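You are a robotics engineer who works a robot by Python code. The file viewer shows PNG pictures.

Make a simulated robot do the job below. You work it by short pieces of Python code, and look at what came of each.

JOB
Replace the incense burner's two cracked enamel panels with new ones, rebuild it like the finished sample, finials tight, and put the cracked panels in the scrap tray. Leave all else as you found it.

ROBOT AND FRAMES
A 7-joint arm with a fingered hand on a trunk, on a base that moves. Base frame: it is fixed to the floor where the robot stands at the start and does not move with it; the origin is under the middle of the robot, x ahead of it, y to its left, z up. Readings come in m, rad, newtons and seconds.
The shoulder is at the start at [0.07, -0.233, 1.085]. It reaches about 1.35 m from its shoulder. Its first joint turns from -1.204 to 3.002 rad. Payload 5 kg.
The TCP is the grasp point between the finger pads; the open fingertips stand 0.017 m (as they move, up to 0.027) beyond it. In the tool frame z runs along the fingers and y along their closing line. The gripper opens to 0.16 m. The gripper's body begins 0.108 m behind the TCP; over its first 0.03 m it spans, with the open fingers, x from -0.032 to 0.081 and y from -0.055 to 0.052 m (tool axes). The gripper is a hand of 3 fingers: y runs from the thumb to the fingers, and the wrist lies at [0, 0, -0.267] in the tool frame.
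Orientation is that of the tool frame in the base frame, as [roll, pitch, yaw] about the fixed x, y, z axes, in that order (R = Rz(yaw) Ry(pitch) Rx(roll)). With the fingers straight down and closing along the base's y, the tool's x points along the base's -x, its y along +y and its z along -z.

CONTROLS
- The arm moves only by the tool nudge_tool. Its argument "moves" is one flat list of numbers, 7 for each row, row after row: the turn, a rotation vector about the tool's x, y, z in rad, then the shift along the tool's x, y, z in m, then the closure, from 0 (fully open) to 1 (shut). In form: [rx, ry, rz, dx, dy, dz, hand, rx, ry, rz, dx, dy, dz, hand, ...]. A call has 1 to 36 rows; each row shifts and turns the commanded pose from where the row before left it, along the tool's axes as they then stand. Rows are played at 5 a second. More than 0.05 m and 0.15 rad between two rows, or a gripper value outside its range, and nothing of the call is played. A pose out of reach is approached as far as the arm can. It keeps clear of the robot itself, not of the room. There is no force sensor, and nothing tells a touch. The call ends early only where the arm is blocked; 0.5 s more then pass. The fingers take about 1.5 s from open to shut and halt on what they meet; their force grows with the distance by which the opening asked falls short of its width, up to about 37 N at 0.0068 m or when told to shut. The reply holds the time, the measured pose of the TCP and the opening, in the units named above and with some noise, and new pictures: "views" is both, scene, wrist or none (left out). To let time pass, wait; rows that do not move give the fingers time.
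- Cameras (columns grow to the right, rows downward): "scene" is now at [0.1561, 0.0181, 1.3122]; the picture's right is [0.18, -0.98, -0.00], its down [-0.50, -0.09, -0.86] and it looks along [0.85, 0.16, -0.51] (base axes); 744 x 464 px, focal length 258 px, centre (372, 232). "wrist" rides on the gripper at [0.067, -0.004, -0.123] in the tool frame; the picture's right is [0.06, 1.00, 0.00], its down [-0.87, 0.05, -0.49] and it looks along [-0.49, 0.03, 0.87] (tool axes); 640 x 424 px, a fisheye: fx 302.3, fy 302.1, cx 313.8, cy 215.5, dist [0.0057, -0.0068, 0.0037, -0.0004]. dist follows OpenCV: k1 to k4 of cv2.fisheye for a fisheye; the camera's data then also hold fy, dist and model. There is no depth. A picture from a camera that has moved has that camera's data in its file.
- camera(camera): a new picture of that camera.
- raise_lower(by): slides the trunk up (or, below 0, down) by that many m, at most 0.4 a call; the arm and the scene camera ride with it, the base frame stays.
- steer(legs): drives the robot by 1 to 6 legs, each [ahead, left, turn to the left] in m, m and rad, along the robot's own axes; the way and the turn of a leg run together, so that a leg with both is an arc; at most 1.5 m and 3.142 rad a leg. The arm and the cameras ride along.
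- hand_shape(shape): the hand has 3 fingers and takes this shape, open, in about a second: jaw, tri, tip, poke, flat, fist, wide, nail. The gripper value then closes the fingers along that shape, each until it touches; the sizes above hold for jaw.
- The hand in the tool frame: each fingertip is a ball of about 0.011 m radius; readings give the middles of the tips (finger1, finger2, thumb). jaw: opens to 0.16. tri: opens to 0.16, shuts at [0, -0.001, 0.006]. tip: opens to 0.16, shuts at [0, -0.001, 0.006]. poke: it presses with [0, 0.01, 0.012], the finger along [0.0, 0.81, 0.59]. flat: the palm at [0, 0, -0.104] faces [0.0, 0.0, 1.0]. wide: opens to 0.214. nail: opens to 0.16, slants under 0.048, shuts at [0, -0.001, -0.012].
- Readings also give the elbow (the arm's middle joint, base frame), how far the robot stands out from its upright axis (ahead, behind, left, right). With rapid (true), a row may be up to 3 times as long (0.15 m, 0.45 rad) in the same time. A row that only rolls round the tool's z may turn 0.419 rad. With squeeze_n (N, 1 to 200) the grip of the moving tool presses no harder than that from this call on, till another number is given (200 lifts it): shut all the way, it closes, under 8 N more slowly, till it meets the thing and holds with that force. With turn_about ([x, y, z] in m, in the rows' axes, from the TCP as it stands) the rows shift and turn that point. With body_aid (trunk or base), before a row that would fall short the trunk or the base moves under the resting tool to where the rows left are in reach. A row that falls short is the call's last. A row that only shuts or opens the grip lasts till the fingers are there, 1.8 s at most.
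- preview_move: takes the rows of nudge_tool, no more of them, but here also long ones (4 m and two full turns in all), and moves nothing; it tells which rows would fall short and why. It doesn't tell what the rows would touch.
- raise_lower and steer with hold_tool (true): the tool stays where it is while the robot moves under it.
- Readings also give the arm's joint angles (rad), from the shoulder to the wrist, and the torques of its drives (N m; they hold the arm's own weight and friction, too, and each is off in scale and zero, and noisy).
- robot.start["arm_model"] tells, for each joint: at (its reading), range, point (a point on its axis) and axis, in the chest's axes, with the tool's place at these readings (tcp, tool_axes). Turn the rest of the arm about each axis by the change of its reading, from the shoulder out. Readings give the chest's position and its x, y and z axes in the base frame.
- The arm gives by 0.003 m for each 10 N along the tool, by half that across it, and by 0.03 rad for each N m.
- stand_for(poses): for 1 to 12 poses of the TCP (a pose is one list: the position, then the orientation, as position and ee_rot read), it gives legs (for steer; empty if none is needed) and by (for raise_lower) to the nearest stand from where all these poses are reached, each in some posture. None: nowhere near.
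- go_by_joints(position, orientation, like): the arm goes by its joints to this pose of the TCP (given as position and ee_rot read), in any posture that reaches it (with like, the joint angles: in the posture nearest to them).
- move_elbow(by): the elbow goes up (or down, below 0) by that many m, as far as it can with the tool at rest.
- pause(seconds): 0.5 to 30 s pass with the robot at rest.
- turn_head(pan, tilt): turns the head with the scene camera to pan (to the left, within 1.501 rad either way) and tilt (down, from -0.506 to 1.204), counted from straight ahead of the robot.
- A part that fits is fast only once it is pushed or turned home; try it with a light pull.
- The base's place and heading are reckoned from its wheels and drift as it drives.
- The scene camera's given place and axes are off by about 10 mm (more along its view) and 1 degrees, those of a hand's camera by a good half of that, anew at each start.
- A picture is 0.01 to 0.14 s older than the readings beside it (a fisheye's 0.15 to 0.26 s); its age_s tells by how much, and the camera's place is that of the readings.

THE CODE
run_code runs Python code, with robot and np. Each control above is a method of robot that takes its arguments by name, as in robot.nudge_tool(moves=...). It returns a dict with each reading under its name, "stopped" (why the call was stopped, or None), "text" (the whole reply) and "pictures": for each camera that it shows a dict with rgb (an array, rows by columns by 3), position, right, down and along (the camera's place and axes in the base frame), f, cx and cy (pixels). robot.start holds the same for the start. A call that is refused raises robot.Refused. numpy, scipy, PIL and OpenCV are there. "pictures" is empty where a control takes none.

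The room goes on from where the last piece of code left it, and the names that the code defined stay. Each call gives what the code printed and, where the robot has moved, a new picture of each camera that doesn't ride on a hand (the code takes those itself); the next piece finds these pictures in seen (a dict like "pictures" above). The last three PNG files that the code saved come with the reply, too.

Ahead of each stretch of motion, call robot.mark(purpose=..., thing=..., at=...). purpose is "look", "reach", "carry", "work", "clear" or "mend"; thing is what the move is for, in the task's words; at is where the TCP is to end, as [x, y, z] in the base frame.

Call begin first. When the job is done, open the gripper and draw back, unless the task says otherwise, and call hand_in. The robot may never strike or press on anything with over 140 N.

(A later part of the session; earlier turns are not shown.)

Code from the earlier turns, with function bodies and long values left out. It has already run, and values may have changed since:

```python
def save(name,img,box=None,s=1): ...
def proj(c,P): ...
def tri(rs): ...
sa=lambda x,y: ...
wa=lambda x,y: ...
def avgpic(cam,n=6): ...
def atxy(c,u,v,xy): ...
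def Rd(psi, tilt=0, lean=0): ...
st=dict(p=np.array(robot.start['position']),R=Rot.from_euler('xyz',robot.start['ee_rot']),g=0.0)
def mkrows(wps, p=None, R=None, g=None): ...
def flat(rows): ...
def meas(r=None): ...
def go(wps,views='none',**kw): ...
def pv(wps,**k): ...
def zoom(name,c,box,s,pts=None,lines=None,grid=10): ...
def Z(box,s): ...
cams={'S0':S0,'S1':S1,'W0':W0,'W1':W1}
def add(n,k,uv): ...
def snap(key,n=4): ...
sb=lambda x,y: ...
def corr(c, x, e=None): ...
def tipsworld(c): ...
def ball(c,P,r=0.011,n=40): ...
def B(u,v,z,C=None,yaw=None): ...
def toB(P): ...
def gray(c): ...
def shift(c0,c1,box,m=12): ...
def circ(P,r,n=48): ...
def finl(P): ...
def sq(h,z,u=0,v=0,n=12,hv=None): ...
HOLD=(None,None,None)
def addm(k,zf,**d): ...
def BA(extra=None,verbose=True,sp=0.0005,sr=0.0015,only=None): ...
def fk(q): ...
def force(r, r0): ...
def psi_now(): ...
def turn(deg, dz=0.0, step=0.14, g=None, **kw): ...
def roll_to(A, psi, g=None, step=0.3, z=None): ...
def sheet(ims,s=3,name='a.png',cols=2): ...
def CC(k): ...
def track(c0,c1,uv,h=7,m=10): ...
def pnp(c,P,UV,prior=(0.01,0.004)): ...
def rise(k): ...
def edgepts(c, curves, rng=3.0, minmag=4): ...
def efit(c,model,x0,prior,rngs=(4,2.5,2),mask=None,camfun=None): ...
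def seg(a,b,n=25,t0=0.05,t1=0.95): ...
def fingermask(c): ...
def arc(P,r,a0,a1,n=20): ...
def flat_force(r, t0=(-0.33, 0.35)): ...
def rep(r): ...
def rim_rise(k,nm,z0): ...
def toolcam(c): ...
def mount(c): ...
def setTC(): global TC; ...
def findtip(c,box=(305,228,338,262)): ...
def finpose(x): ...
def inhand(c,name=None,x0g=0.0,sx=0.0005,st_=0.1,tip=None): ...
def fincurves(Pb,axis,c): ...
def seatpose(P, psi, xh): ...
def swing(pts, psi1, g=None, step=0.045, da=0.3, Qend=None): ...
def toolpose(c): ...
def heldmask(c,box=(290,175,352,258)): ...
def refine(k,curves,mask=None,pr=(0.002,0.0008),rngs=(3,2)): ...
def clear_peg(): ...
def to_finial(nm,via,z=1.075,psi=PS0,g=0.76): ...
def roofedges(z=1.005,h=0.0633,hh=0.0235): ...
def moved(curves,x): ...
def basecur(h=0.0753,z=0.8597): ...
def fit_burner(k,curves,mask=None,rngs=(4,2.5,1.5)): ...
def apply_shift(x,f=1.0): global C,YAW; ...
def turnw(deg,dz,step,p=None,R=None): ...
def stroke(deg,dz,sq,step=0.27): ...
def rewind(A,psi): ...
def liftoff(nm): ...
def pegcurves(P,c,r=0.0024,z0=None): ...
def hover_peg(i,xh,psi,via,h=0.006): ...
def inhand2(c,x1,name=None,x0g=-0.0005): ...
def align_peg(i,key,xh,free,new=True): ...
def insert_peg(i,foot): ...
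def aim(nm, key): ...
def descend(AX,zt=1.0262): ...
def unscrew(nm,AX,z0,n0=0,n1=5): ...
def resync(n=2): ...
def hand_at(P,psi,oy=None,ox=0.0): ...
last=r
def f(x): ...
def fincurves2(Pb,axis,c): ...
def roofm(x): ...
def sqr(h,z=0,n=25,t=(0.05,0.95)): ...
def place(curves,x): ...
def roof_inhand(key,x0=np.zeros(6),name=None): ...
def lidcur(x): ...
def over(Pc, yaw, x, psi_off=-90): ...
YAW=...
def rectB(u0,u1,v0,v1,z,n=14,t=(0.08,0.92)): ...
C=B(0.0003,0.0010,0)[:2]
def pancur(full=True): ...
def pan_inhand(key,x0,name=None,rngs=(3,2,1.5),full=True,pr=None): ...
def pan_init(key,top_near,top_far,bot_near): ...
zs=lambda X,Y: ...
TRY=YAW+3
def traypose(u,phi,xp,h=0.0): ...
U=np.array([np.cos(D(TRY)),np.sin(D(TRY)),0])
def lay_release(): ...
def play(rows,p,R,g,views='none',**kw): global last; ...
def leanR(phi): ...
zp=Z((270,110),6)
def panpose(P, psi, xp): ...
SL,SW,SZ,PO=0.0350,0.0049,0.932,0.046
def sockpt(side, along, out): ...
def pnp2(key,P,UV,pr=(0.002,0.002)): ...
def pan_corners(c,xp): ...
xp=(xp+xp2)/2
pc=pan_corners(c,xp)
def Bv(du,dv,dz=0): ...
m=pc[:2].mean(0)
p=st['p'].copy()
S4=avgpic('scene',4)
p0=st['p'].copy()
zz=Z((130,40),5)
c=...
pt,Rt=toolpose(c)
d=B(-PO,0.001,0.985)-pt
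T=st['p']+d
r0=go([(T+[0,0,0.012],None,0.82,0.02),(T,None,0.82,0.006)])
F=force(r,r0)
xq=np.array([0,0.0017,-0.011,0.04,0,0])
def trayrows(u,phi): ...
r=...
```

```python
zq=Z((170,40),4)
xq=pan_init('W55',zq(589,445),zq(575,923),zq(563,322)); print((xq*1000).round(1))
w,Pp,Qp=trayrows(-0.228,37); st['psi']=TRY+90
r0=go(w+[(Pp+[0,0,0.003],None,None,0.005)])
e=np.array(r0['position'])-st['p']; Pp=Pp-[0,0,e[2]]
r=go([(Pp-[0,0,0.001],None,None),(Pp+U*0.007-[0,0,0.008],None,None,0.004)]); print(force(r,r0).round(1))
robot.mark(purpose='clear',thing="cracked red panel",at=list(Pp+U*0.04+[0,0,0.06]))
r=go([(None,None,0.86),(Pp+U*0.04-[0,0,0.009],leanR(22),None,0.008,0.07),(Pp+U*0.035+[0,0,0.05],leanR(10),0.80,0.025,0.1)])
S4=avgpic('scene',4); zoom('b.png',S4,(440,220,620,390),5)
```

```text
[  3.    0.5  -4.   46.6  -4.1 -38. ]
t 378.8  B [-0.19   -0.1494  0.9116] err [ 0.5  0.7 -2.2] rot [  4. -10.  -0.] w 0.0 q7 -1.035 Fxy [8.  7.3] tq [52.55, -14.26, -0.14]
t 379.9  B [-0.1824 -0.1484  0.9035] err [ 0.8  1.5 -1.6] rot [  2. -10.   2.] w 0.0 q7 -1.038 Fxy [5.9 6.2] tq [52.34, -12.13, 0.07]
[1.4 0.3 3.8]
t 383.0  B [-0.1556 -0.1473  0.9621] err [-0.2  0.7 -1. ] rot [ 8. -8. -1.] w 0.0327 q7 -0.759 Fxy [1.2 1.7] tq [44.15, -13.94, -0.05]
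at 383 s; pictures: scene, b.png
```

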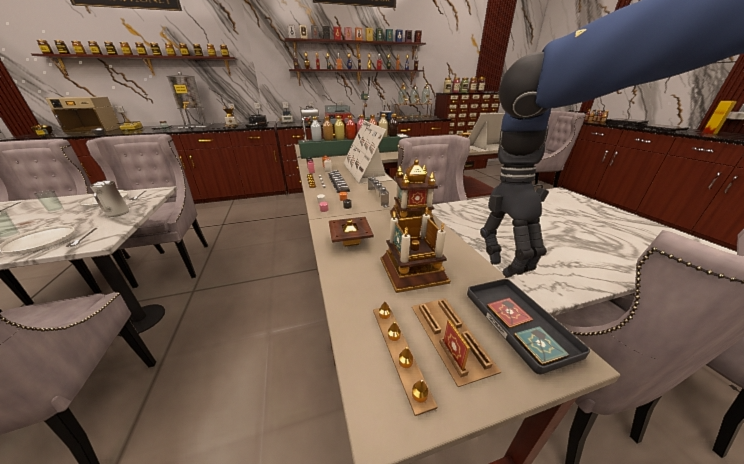

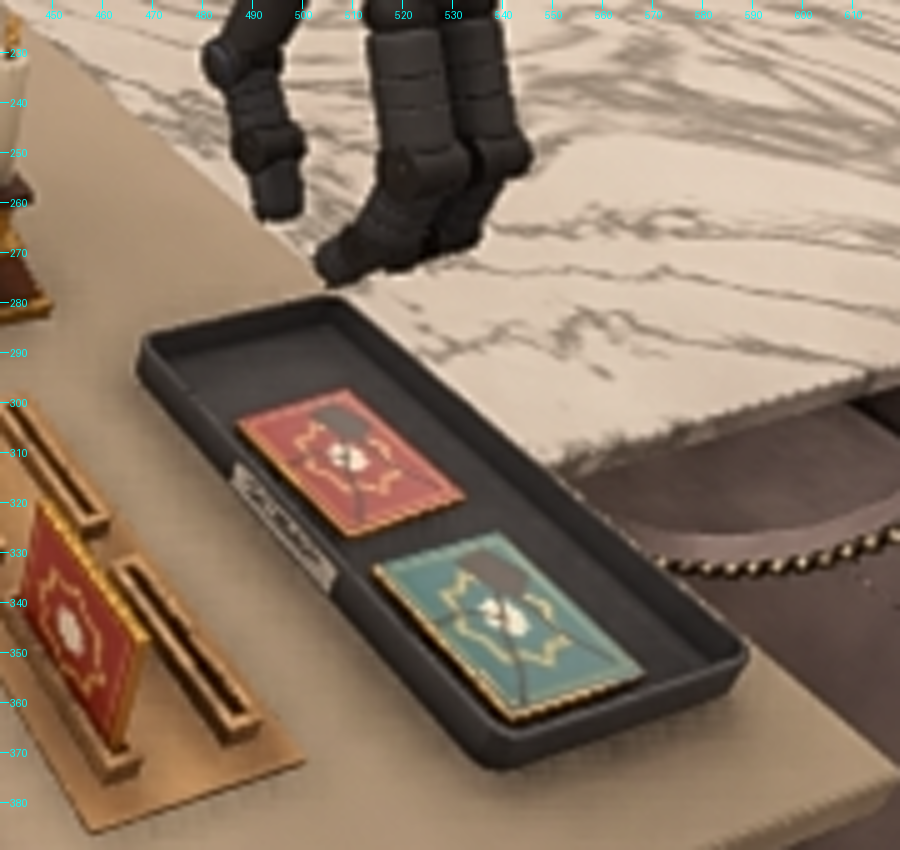

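```python
TP=np.array([0.4799,-0.0684,0.924]); RY=27.2
robot.mark(purpose='reach',thing="new red panel",at=list(TP-[0,0,0.010]))
wps=swing([st['p']+[-0.06,0.04,0.045],TP+[0.02,-0.015,0.085],TP+[0,0,0.045]],RY,g=0.80,step=0.03,da=0.14)+[HOLD,HOLD]
r=pv(wps); r=go(wps); print(r['joint angles'])
snap('W56'); c=CC('W56'); pt,Rt=toolpose(c)
x0=np.concatenate([Rt.inv().apply(TP-pt),(Rt.inv()*Rd(RY)).as_rotvec()]); print(x0)
zoom('b.png',toolcam(cams['W56']),(250,80,400,290),5,lines=place(pancur(),x0))
```

```text
18 every row is in reach
fingertips at the last pose, as now bent (base frame): [[0.455, -0.051, 0.96], [0.482, -0.037, 0.961], [0.493, -0.092, 0.962]]
t 386.8  B [-0.2739  0.0296  0.9666] err [-1.8  1.1 -2.4] rot [ 1. -6. -3.] w 0.0328 q7 1.414 Fxy [ 0.7 -0.2] tq [35.52, -13.64, -0.03]
[2.424, 0.518, -1.906, 2.391, -1.098, 0.571, 1.414]
[-0.0004 -0.0031  0.0427  0.0004  0.0042 -0.0022]
at 387 s; pictures: scene, b.png
```

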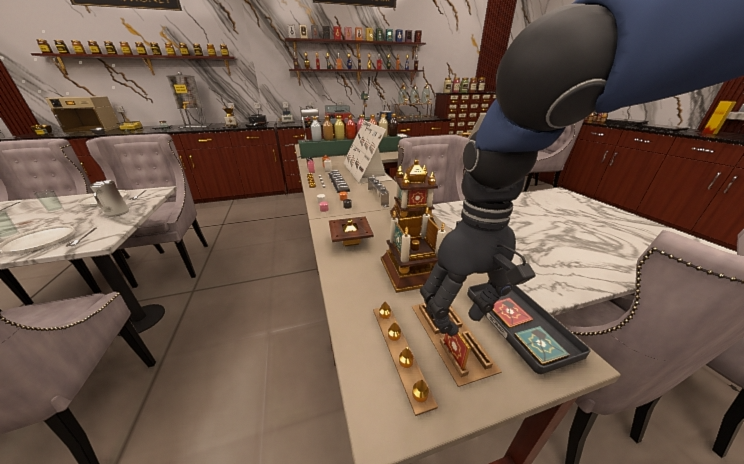

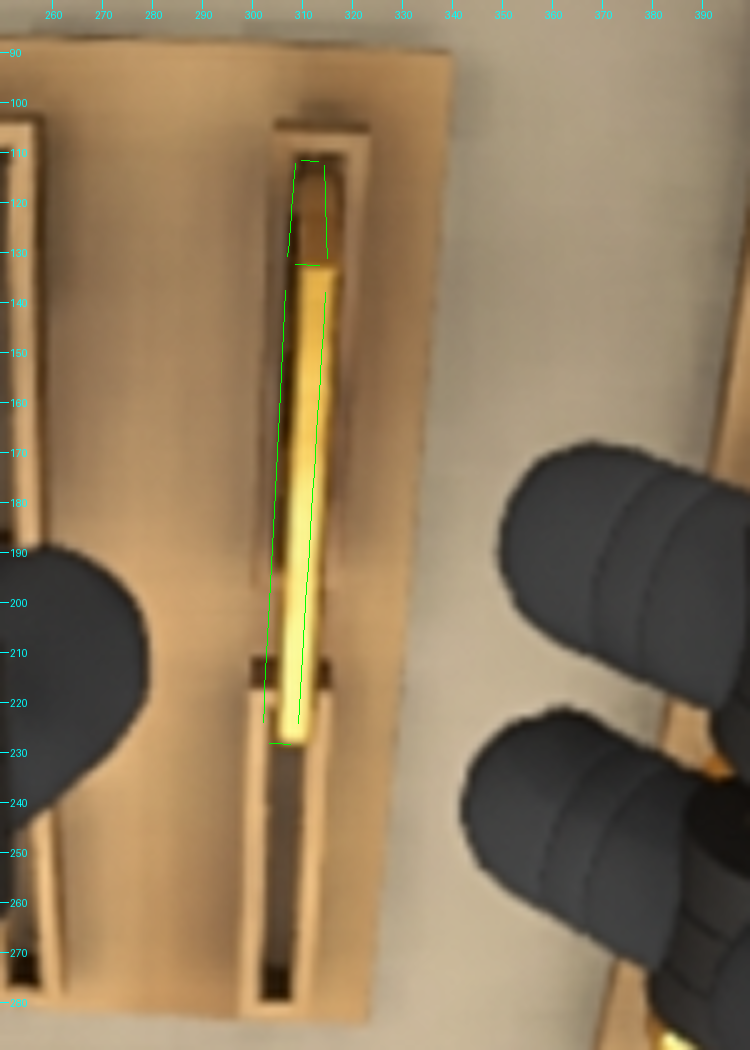

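```python
T=st['p']+st['R'].apply([-0.0004,-0.002,0.0427+0.0105])
r0=go([(T+[0,0,0.012],None,0.82,0.02),(T,None,0.82,0.006)])
r=go([(None,None,1.0)],squeeze_n=12); print(r['fingertips'])
snap('W57')
robot.mark(purpose='carry',thing="new red panel",at=list(B(-PO,0,0.985)))
r=go([(T+[0,0,0.014],None,None,0.005)]); F=force(r,r0); print(F.round(1))
if F[2]>-5:
    r=go([(T+[0,0,0.06],None,None,0.023)])
snap('W58'); zoom('a.png',cams['W58'],(270,110,370,300),6); zoom('b.png',cams['W57'],(270,110,370,300),6)
```

```text
t 388.2  B [-0.2716  0.027   0.9138] err [ 0.1  1.4 -2. ] rot [ 0. -4. -2.] w 0.0288 q7 1.435 Fxy [-0.1 -0.2] tq [37.99, -11.43, -0.09]
t 389.9  B [-0.2717  0.0271  0.9141] err [ 0.   1.4 -1.7] rot [ 2. -3. -3.] w 0.0 q7 1.435 Fxy [-0.1  0. ] tq [37.67, -12.44, -0.02]
[[0.0143, 0.0113, 0.0068], [-0.0152, 0.0124, 0.0063], [0.0002, -0.0119, 0.0053]]
t 391.0  B [-0.2718  0.0262  0.9278] err [ 0.2  0.5 -2. ] rot [ 2. -3. -3.] w 0.0 q7 1.426 Fxy [0.2 0.7] tq [36.88, -13.7, 0.03]
[-1.2  0.2  0.4]
t 391.9  B [-0.2718  0.0277  0.9752] err [-0.4  1.9 -0.6] rot [ 5. -9.  1.] w 0.0 q7 1.403 Fxy [-0.2 -0.1] tq [35.33, -14.28, -0.03]
at 392 s; pictures: scene, a.png, b.png
```

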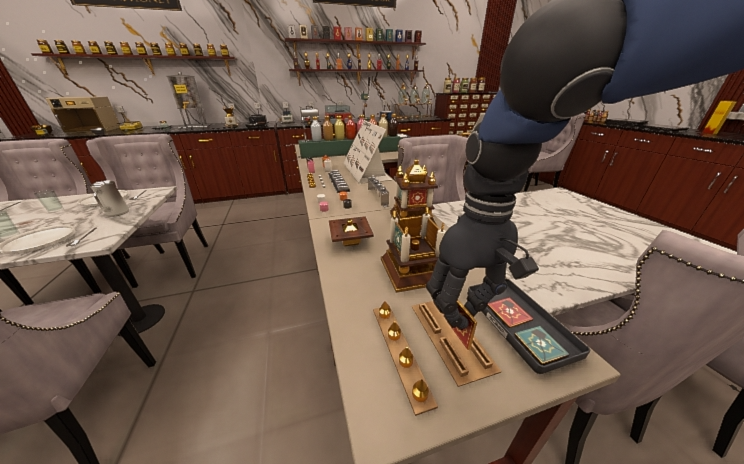

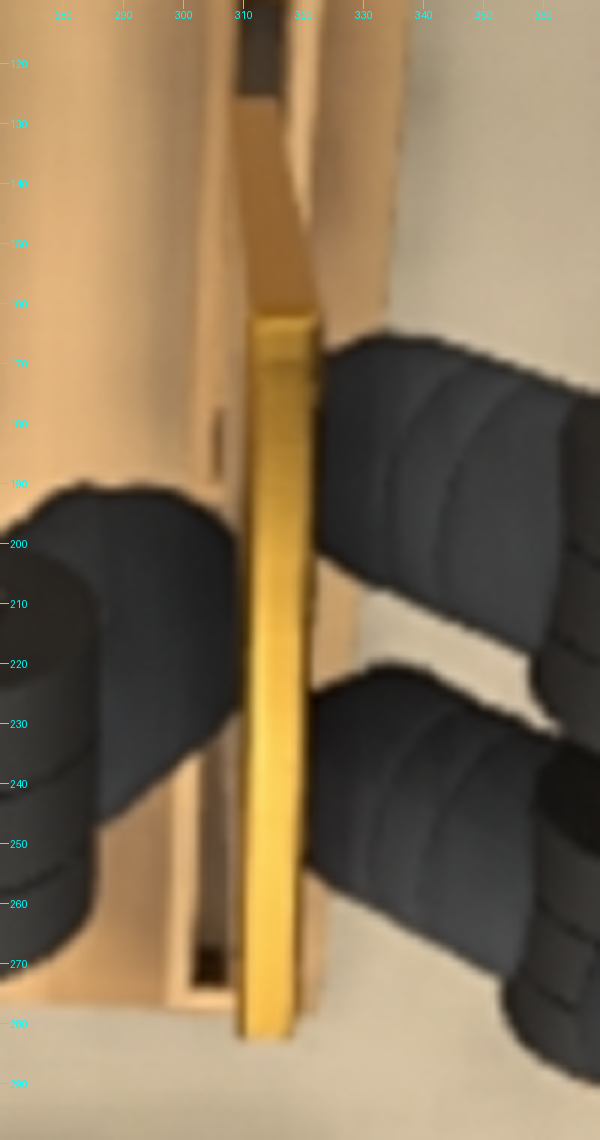

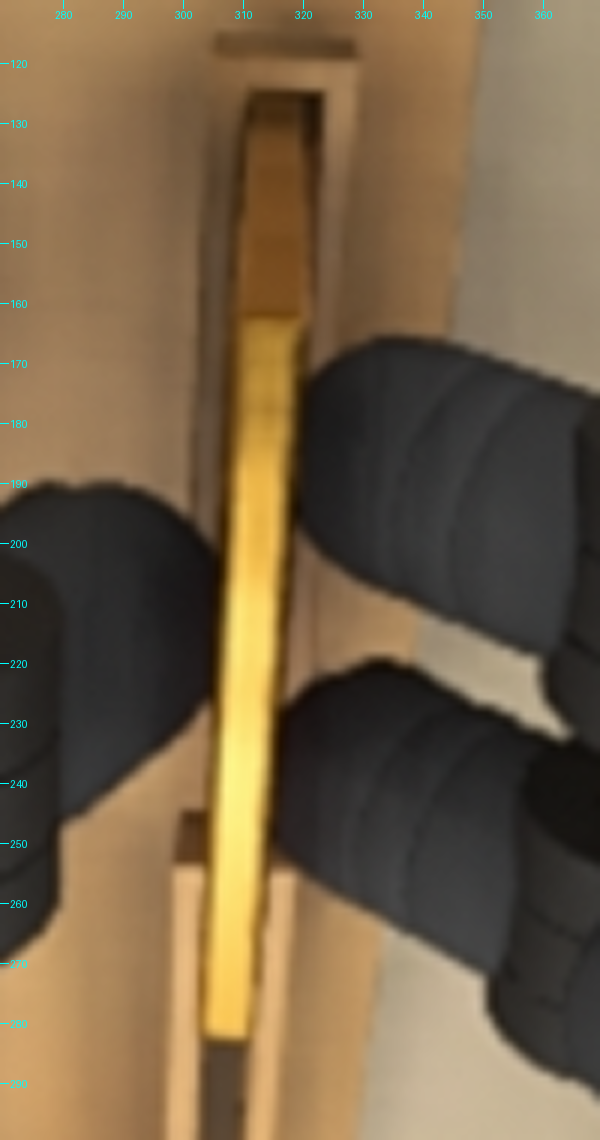

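```python
x0=pan_init('W58',zp(285,315),zp(266,1040),zp(256,97)); print((x0*1000).round(1))
xp=pan_inhand('W58',x0,rngs=(1.5,1.25),pr=[0.0005,0.0005,0.001,0.01,0.005,0.01]); xp=(xp+x0)/2
Pp,Qp=panpose(B(-PO,0,1.004),YAW+90,xp); print(toB(Pp))
r=go(swing([st['p']+[0.03,0.015,0.11],B(-0.12,0.0,1.115),Pp+[0,0,0.05],Pp+[0,0,0.022]],YAW+90,Qend=Qp,step=0.03,da=0.14)+[(Pp,Qp,None,0.008),HOLD,HOLD,HOLD])
snap('W59'); zoom('b.png',CC('W59'),(130,40,370,300),5,pts=[sockpt(s,a,o) for s in 'NLFR' for a in (-1,1) for o in (-1,1)]+[B(a*PO,b*PO,1.02) for a in (-1,1) for b in (-1,1)])
```

```text
[  0.2   0.8 -10.1  30.   -1.9 -41.8]
panel in hand [ -0.1   0.7  -9.8  25.1   0.7 -45.6] sd [0.1 0.1 0.2 2.6 1.2 2. ] 0.13
[-0.0455  0.      1.064 ]
t 396.4  B [-0.0464 -0.0004  1.0642] err [-0.7 -0.8  0.2] rot [  7. -10.  -2.] w 0.0 q7 -0.494 Fxy [-0.   0.3] tq [45.74, -18.6, -0.1]
at 396 s; pictures: scene, b.png
```

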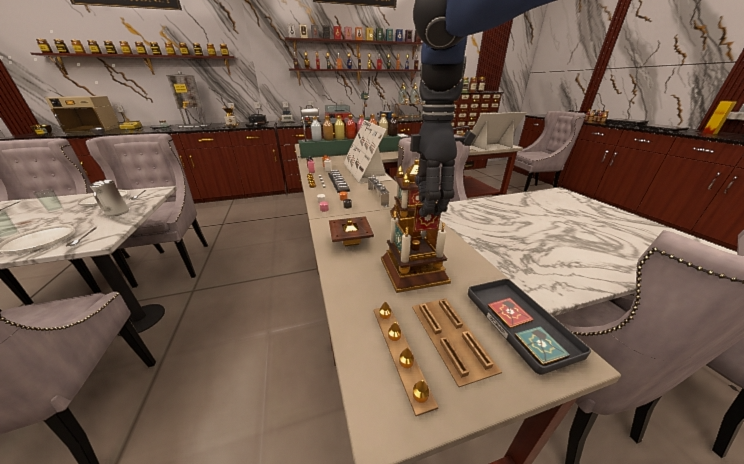

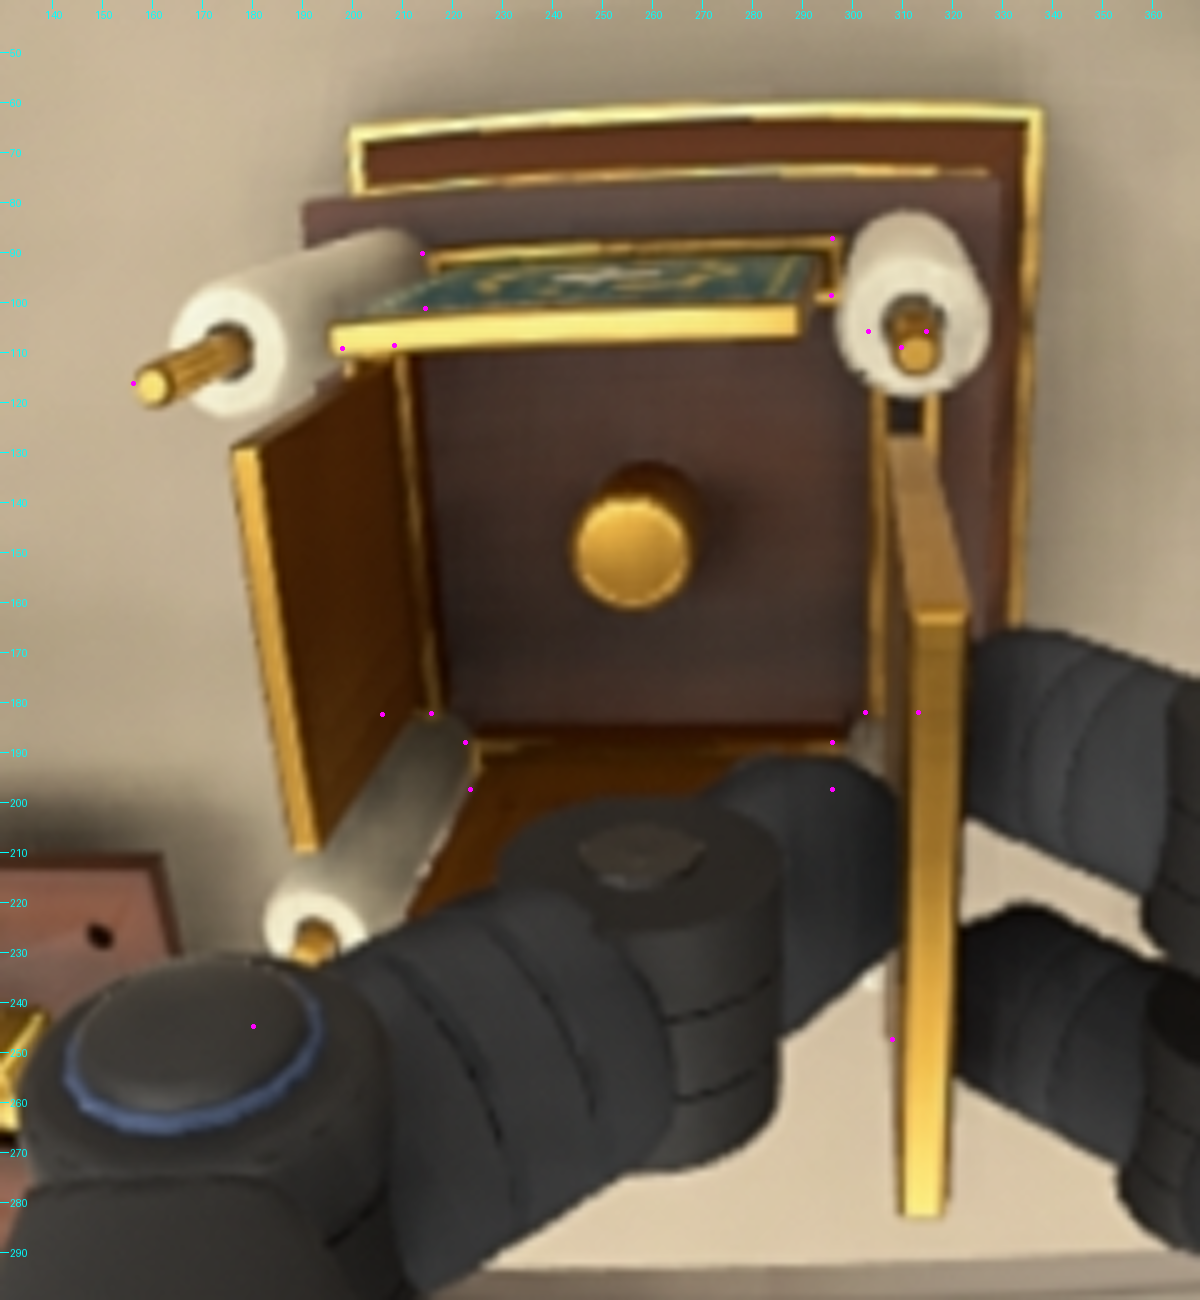

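```python
c=pnp2('W59',[sockpt('R',1,1),sockpt('R',-1,1),sockpt('R',-1,-1),sockpt('N',1,-1),sockpt('L',1,-1),sockpt('F',1,-1),B(-PO,-PO,1.020),B(PO,-PO,1.020),B(0.0753,-0.0753,0.8597),B(-0.0753,-0.0753,0.8597)],
  [zz(*a) for a in [(432,260),(838,241),(836,298),(877,712),(476,747),(437,714),(917,353),(153,386),(350,128),(1045,108)]],pr=(0.002,0.003))
xp2=pan_init('W59',zz(941,612),zz(922,1218),zz(905,435)); print((xp2*1000).round(1))
xp=(xp+xp2)/2
pc=pan_corners(c,xp); print((pc*1000).round(1))
m=pc[:2].mean(0); d=Bv(-PO-m[0],-m[1],0.9375-m[2]); print(d)
p=st['p'].copy()
r=go([(p+d*[1,1,0]+[0,0,-0.008],None,None),(p+d+[0,0,0.014],None,None,0.014),(p+d,None,None,0.007),HOLD,HOLD])
snap('W60'); zoom('b.png',CC('W60'),(130,40,370,300),5,pts=[sockpt(s,a,o) for s in 'NLFR' for a in (-1,1) for o in (-1,1)]+[B(a*PO,b*PO,1.02) for a in (-1,1) for b in (-1,1)])
```

```text
cam [-1.   0.7 -1.1  1.8  0.   1.6] res [0.7 0.7 1.  0.6 0.6 0.9 0.3 0.4 0.6 0.3]
[  0.    1.  -10.   48.3  -6.  -38. ]
[[ -45.7  -33.7 1005.5]
 [ -45.4   29.3 1005.6]
 [ -47.    -2.3 1075.5]]
[-0.0013  0.0018 -0.0681]
t 398.3  B [-0.0462 -0.0007  0.9972] err [ 1.  -2.8  1.2] rot [  7. -10.  -2.] w 0.0 q7 -0.429 Fxy [0.1 0.3] tq [48.15, -16.99, 0.02]
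at 398 s; pictures: scene, b.png
```

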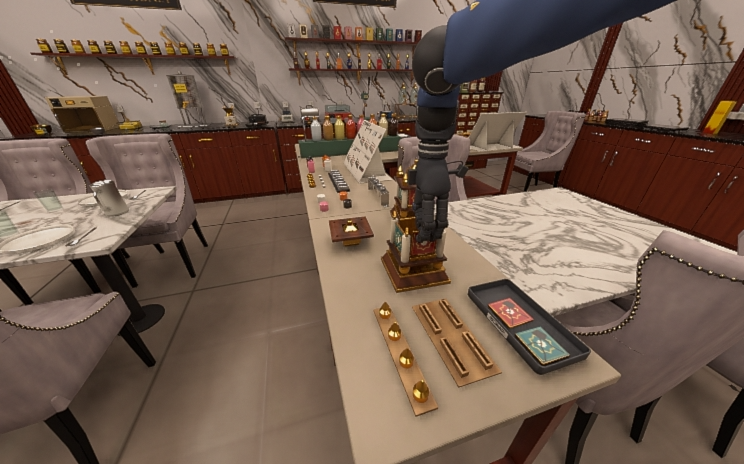

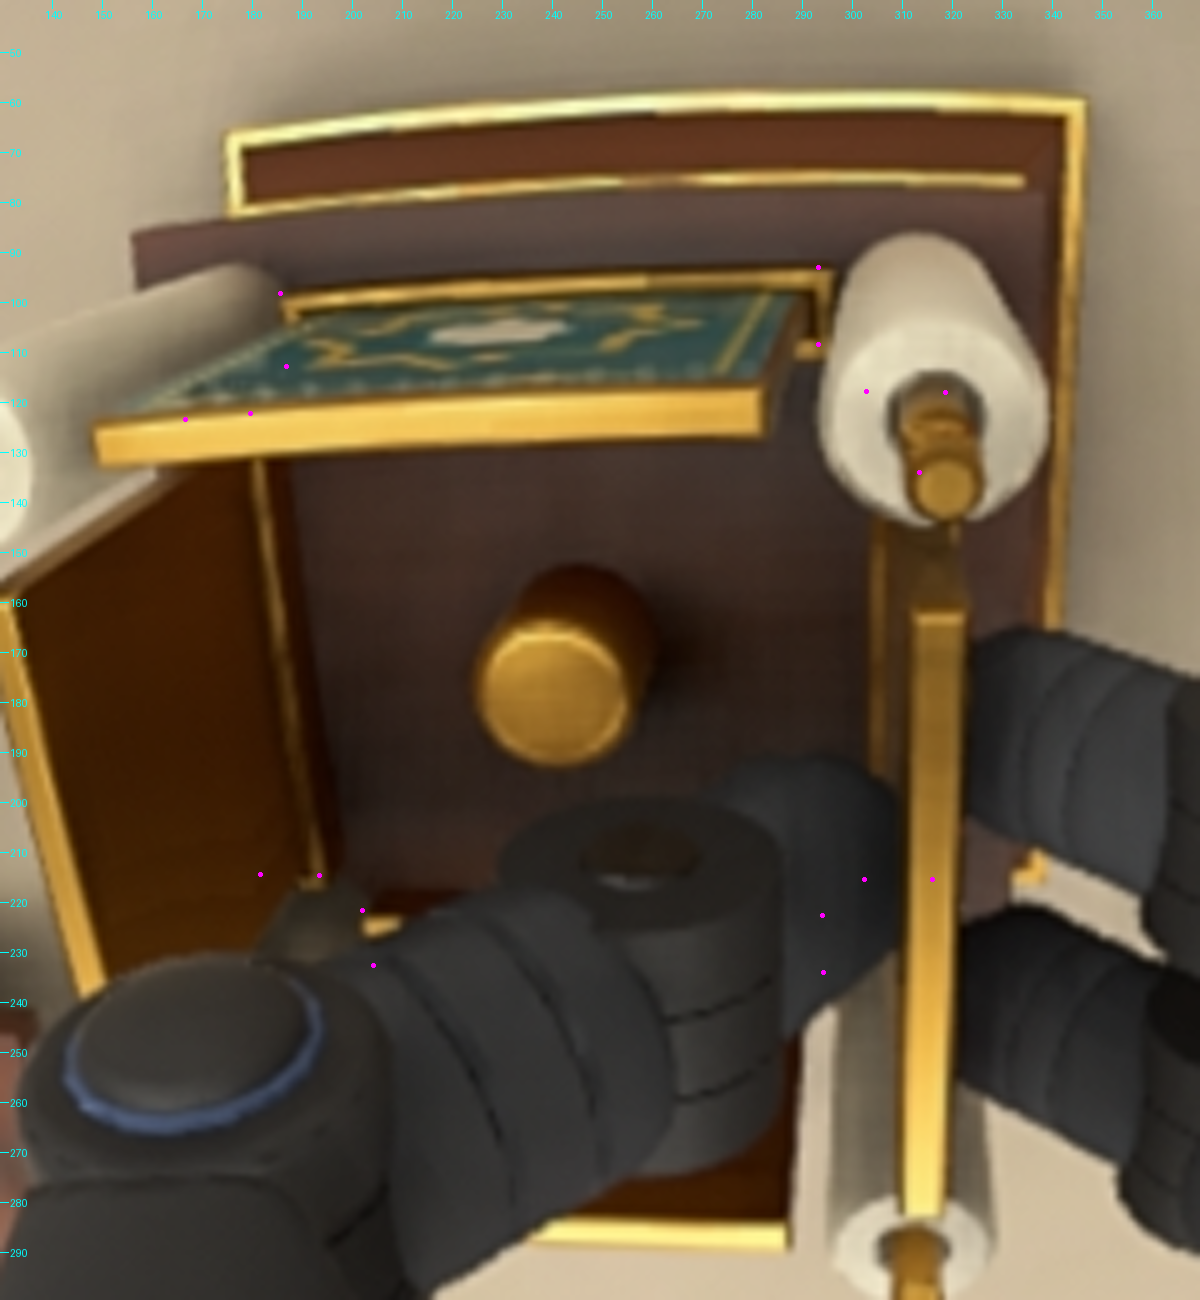

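```python
c=pnp2('W60',[sockpt('R',1,1),sockpt('R',-1,1),sockpt('R',-1,-1),sockpt('L',1,-1),sockpt('F',1,-1),B(-PO,-PO,1.020),B(0.0753,-0.0753,0.8597),B(-0.0753,-0.0753,0.8597)],
  [zz(*a) for a in [(288,304),(824,277),(823,350),(369,926),(320,885),(945,487),(224,134),(1089,98)]],pr=(0.002,0.003))
xp=xp2; pc=pan_corners(c,xp); print((pc*1000).round(1))
m=pc[:2].mean(0); d=Bv(-PO-m[0],-m[1]); print(d)
r0=last; p=st['p'].copy(); dz=0.927-m[2]
r=go([(p+d+[0,0,-0.003],None,None),(p+d+[0,0,dz],None,None,0.003)]); F=force(r,r0); print(F.round(1))
snap('W61'); print(shift(cams['W60'],cams['W61'],(304,235,324,290),6))
if F[2]<3:
    r=go([(st['p']+[0,0,-0.003],None,None,0.002),HOLD]); F=force(r,r0); print(F.round(1))
    snap('W61'); print(shift(cams['W60'],cams['W61'],(304,235,324,290),6))
zoom('b.png',CC('W61'),(130,40,370,300),5)
S4=avgpic('scene',4); zoom('a.png',S4,(365,180,465,290),8)
```

```text
cam [-4.1  1.1 -0.3  1.6 -0.3 -0.8] res [0.4 0.7 1.2 0.9 1.1 0.9 0.8 0.1]
[[ -44.7  -32.   936.5]
 [ -44.3   31.   936.7]
 [ -46.6   -0.7 1006.6]]
[-0.0016 -0.0002  0.    ]
t 399.4  B [-0.0462  0.0014  0.9873] err [ 1.7 -0.7  0.9] rot [  7. -10.  -2.] w 0.0 q7 -0.421 Fxy [-0.1 -0.1] tq [47.44, -15.81, -0.03]
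[ 0.5 -0.5  1.1]
[-0.0339 -1.2719  0.8919]
t 400.3  B [-0.0469  0.0025  0.984 ] err [ 0.6 -0.   0.6] rot [  5. -11.  -2.] w 0.0 q7 -0.419 Fxy [ 0.1 -0.2] tq [48.47, -15.77, 0.04]
[ 0.5 -0.2  1. ]
[ 0.0095 -1.1652  0.8862]
at 400 s; pictures: scene, b.png, a.png
```

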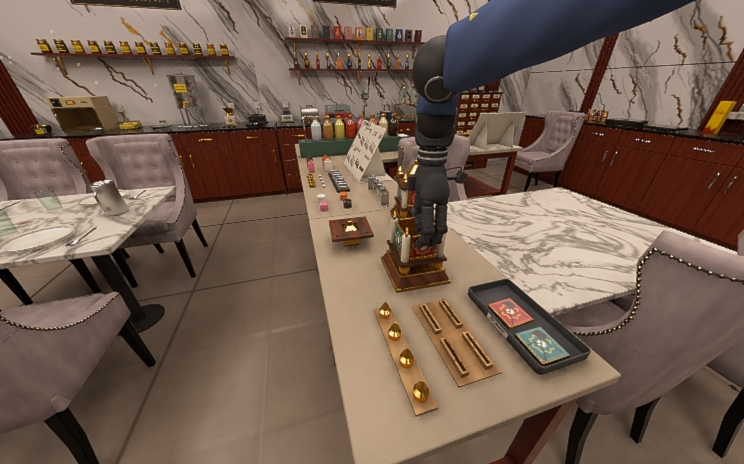

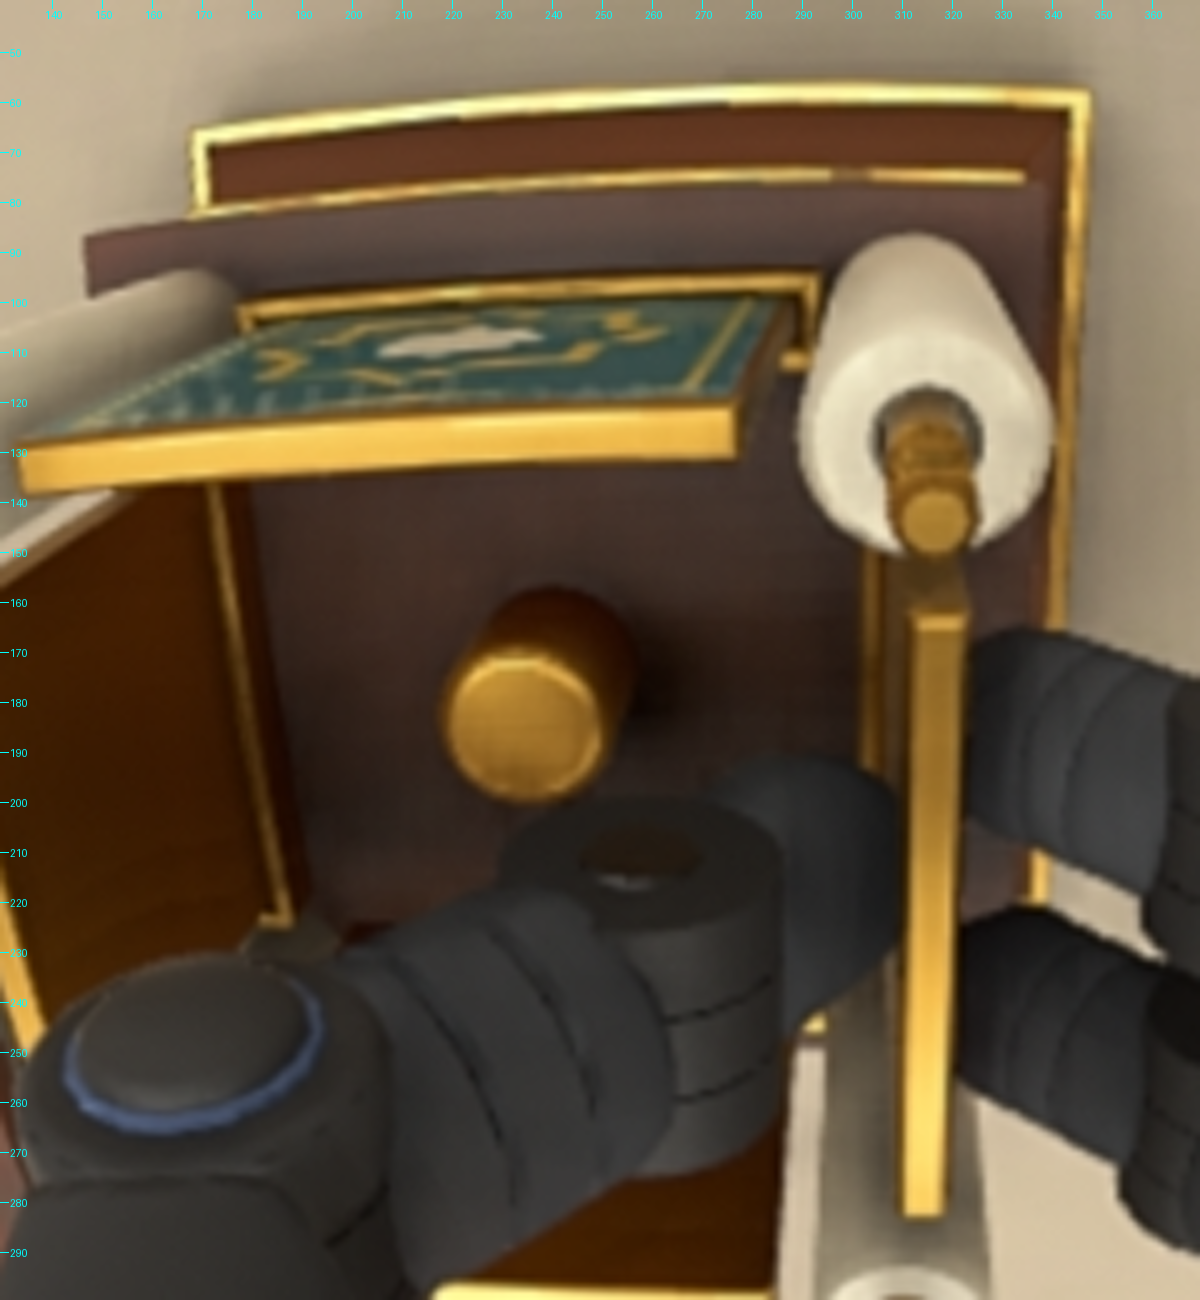

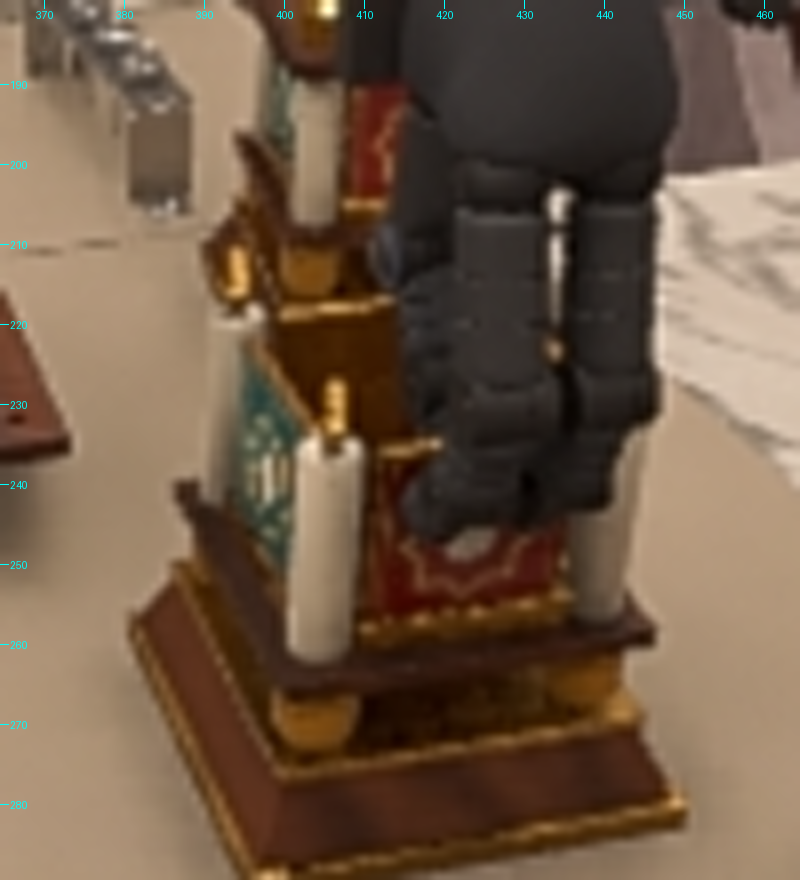

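```python
import inspect
c=snap('W62'); save('a.png',c['rgb'],s=2)
s=avgpic('scene'); cams['S4']=s; save('b.png',s['rgb'],s=2)
```

```text
at 400 s; pictures: a.png, b.png
```

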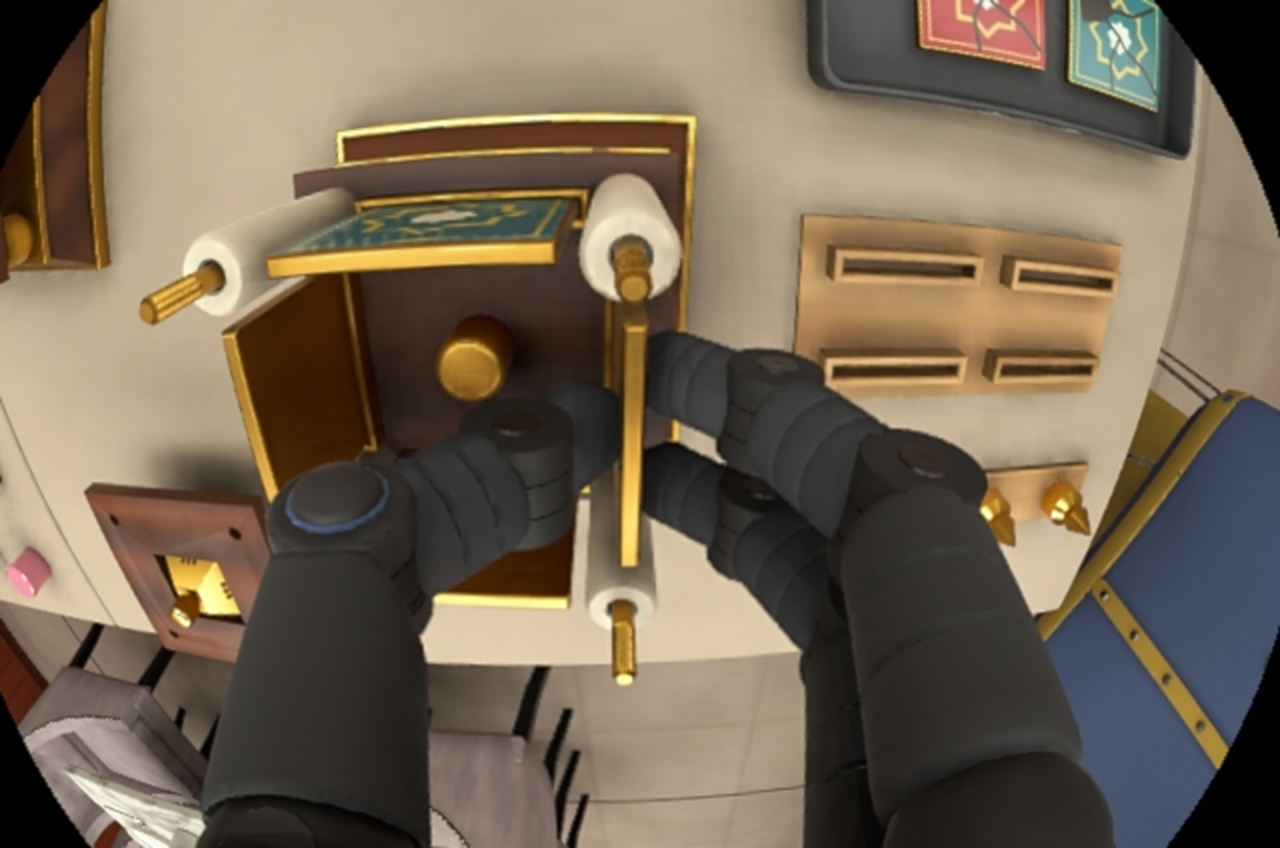

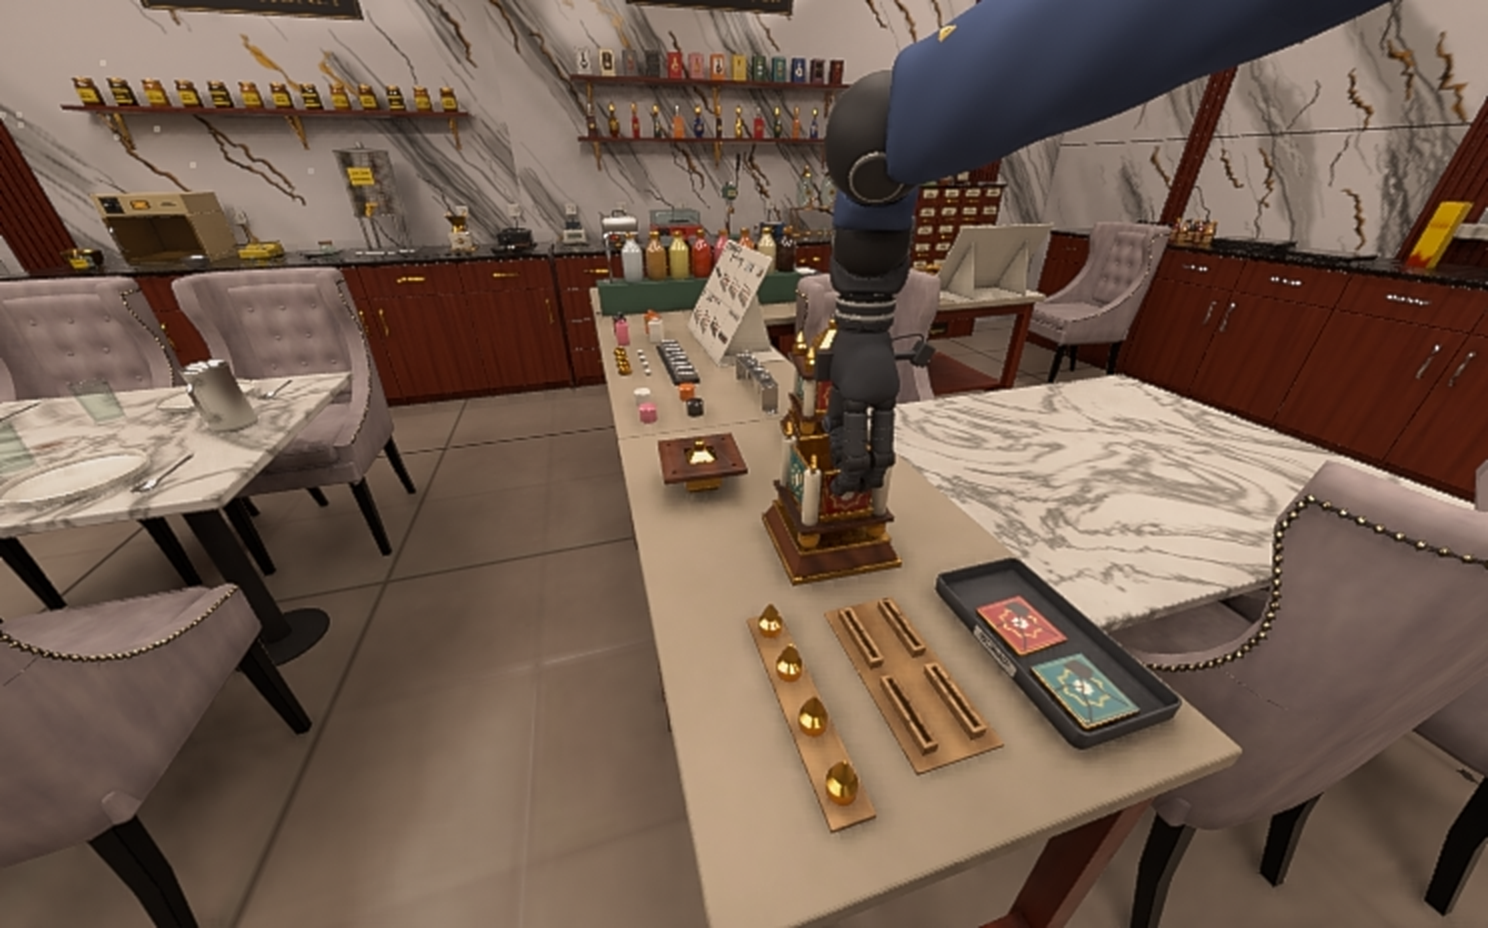

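```python
robot.mark(purpose='clear',thing='new red panel',at=list(st['p']+[0,0,0.065]))
r=go([(st['p']+[0,0,0.0005],None,None),(None,None,0.82)])
r=go([(st['p']+[0,0,0.012],None,None,0.012),(st['p']+[0,0,0.065],Rd(st['psi']),None,0.028),HOLD])
c=snap('W63'); save('a.png',c['rgb'],s=2)
```

```text
t 401.8  B [-0.0472  0.0023  0.9856] err [ 0.4 -0.3  1.7] rot [  7. -10.  -2.] w 0.0278 q7 -0.419 Fxy [0.2 0.2] tq [46.29, -16.24, 0.02]
t 403.0  B [-0.0452  0.0015  1.0489] err [ 2.5 -0.2  0. ] rot [ 3. -9. -4.] w 0.0276 q7 -0.497 Fxy [0.  0.5] tq [45.58, -17.34, -0.02]
at 403 s; pictures: scene, a.png
```

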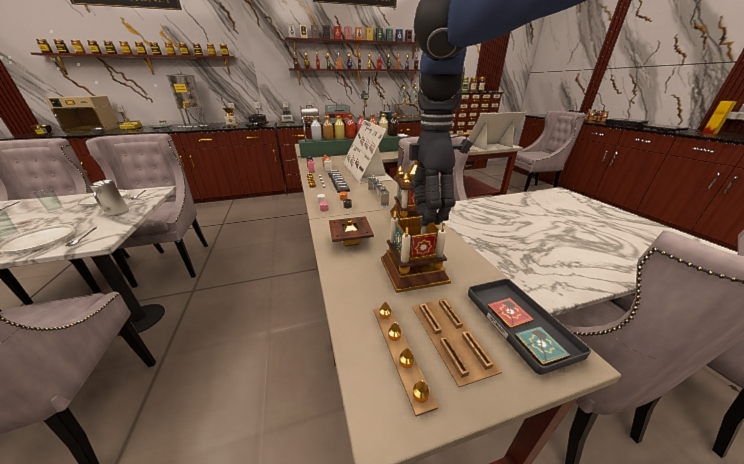

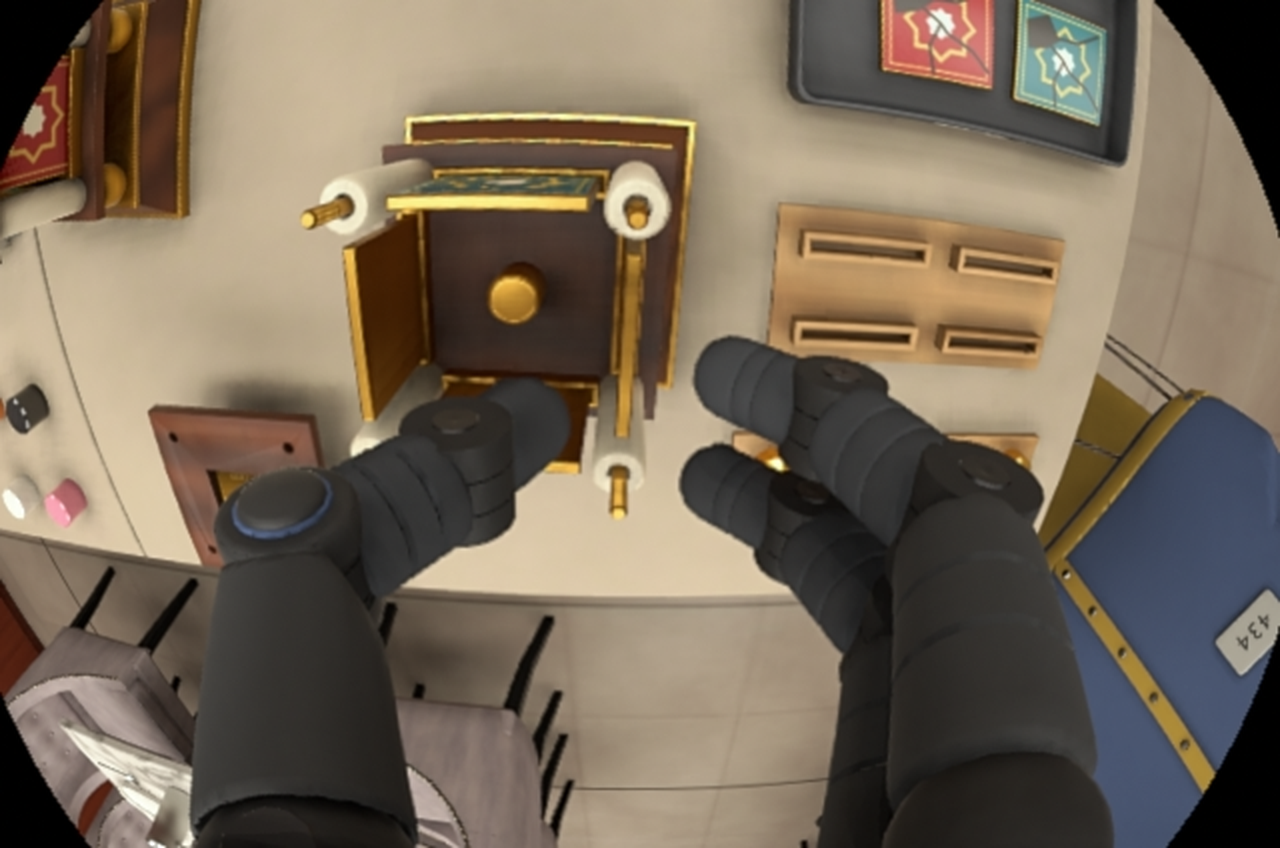

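```python
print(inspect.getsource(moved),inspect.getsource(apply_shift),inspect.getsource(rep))
print(PO,SL,SW,SZ,C,YAW)
x=fit_burner('W63',basecur())
c=CC('W63')
def ptop(side,z=0.9945,h=0.032,t=0.002):
    out=[]
    for o in (-t,t):
        d=PO+o
        a,b={'N':(B(-d,-h,z),B(-d,h,z)),'F':(B(d,-h,z),B(d,h,z)),'L':(B(-h,d,z),B(h,d,z)),'R':(B(-h,-d,z),B(h,-d,z))}[side]
        out.append(seg(a,b,12,0,1))
    return out
studs=[B(a*PO,b*PO,1.020) for a in(-1,1) for b in (-1,1)]
zoom('a.png',c,(140,40,360,280),5,lines=basecur()+sum([ptop(s) for s in 'NFLR'],[]),pts=studs)
s=avgpic('scene'); cams['S5']=s; cs=CC('S5')
zoom('b.png',cs,(370,195,470,295),9,lines=sum([ptop(s) for s in 'NFLR'],[]),pts=studs)
save('c.png',s['rgb'],box=(370,150,470,295),s=8)
```

```text
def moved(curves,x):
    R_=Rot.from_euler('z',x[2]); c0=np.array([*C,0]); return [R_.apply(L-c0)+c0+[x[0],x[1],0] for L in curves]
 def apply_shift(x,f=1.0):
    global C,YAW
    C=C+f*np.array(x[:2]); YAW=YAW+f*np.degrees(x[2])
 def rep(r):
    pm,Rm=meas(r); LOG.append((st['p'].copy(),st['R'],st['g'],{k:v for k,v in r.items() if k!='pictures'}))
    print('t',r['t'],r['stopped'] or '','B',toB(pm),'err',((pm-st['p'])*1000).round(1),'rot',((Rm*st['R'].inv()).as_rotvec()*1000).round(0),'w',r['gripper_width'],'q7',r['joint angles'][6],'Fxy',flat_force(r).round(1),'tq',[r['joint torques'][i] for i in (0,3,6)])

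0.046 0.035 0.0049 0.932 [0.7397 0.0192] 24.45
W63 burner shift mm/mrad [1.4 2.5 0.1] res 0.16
at 403 s; pictures: a.png, b.png, c.png
```

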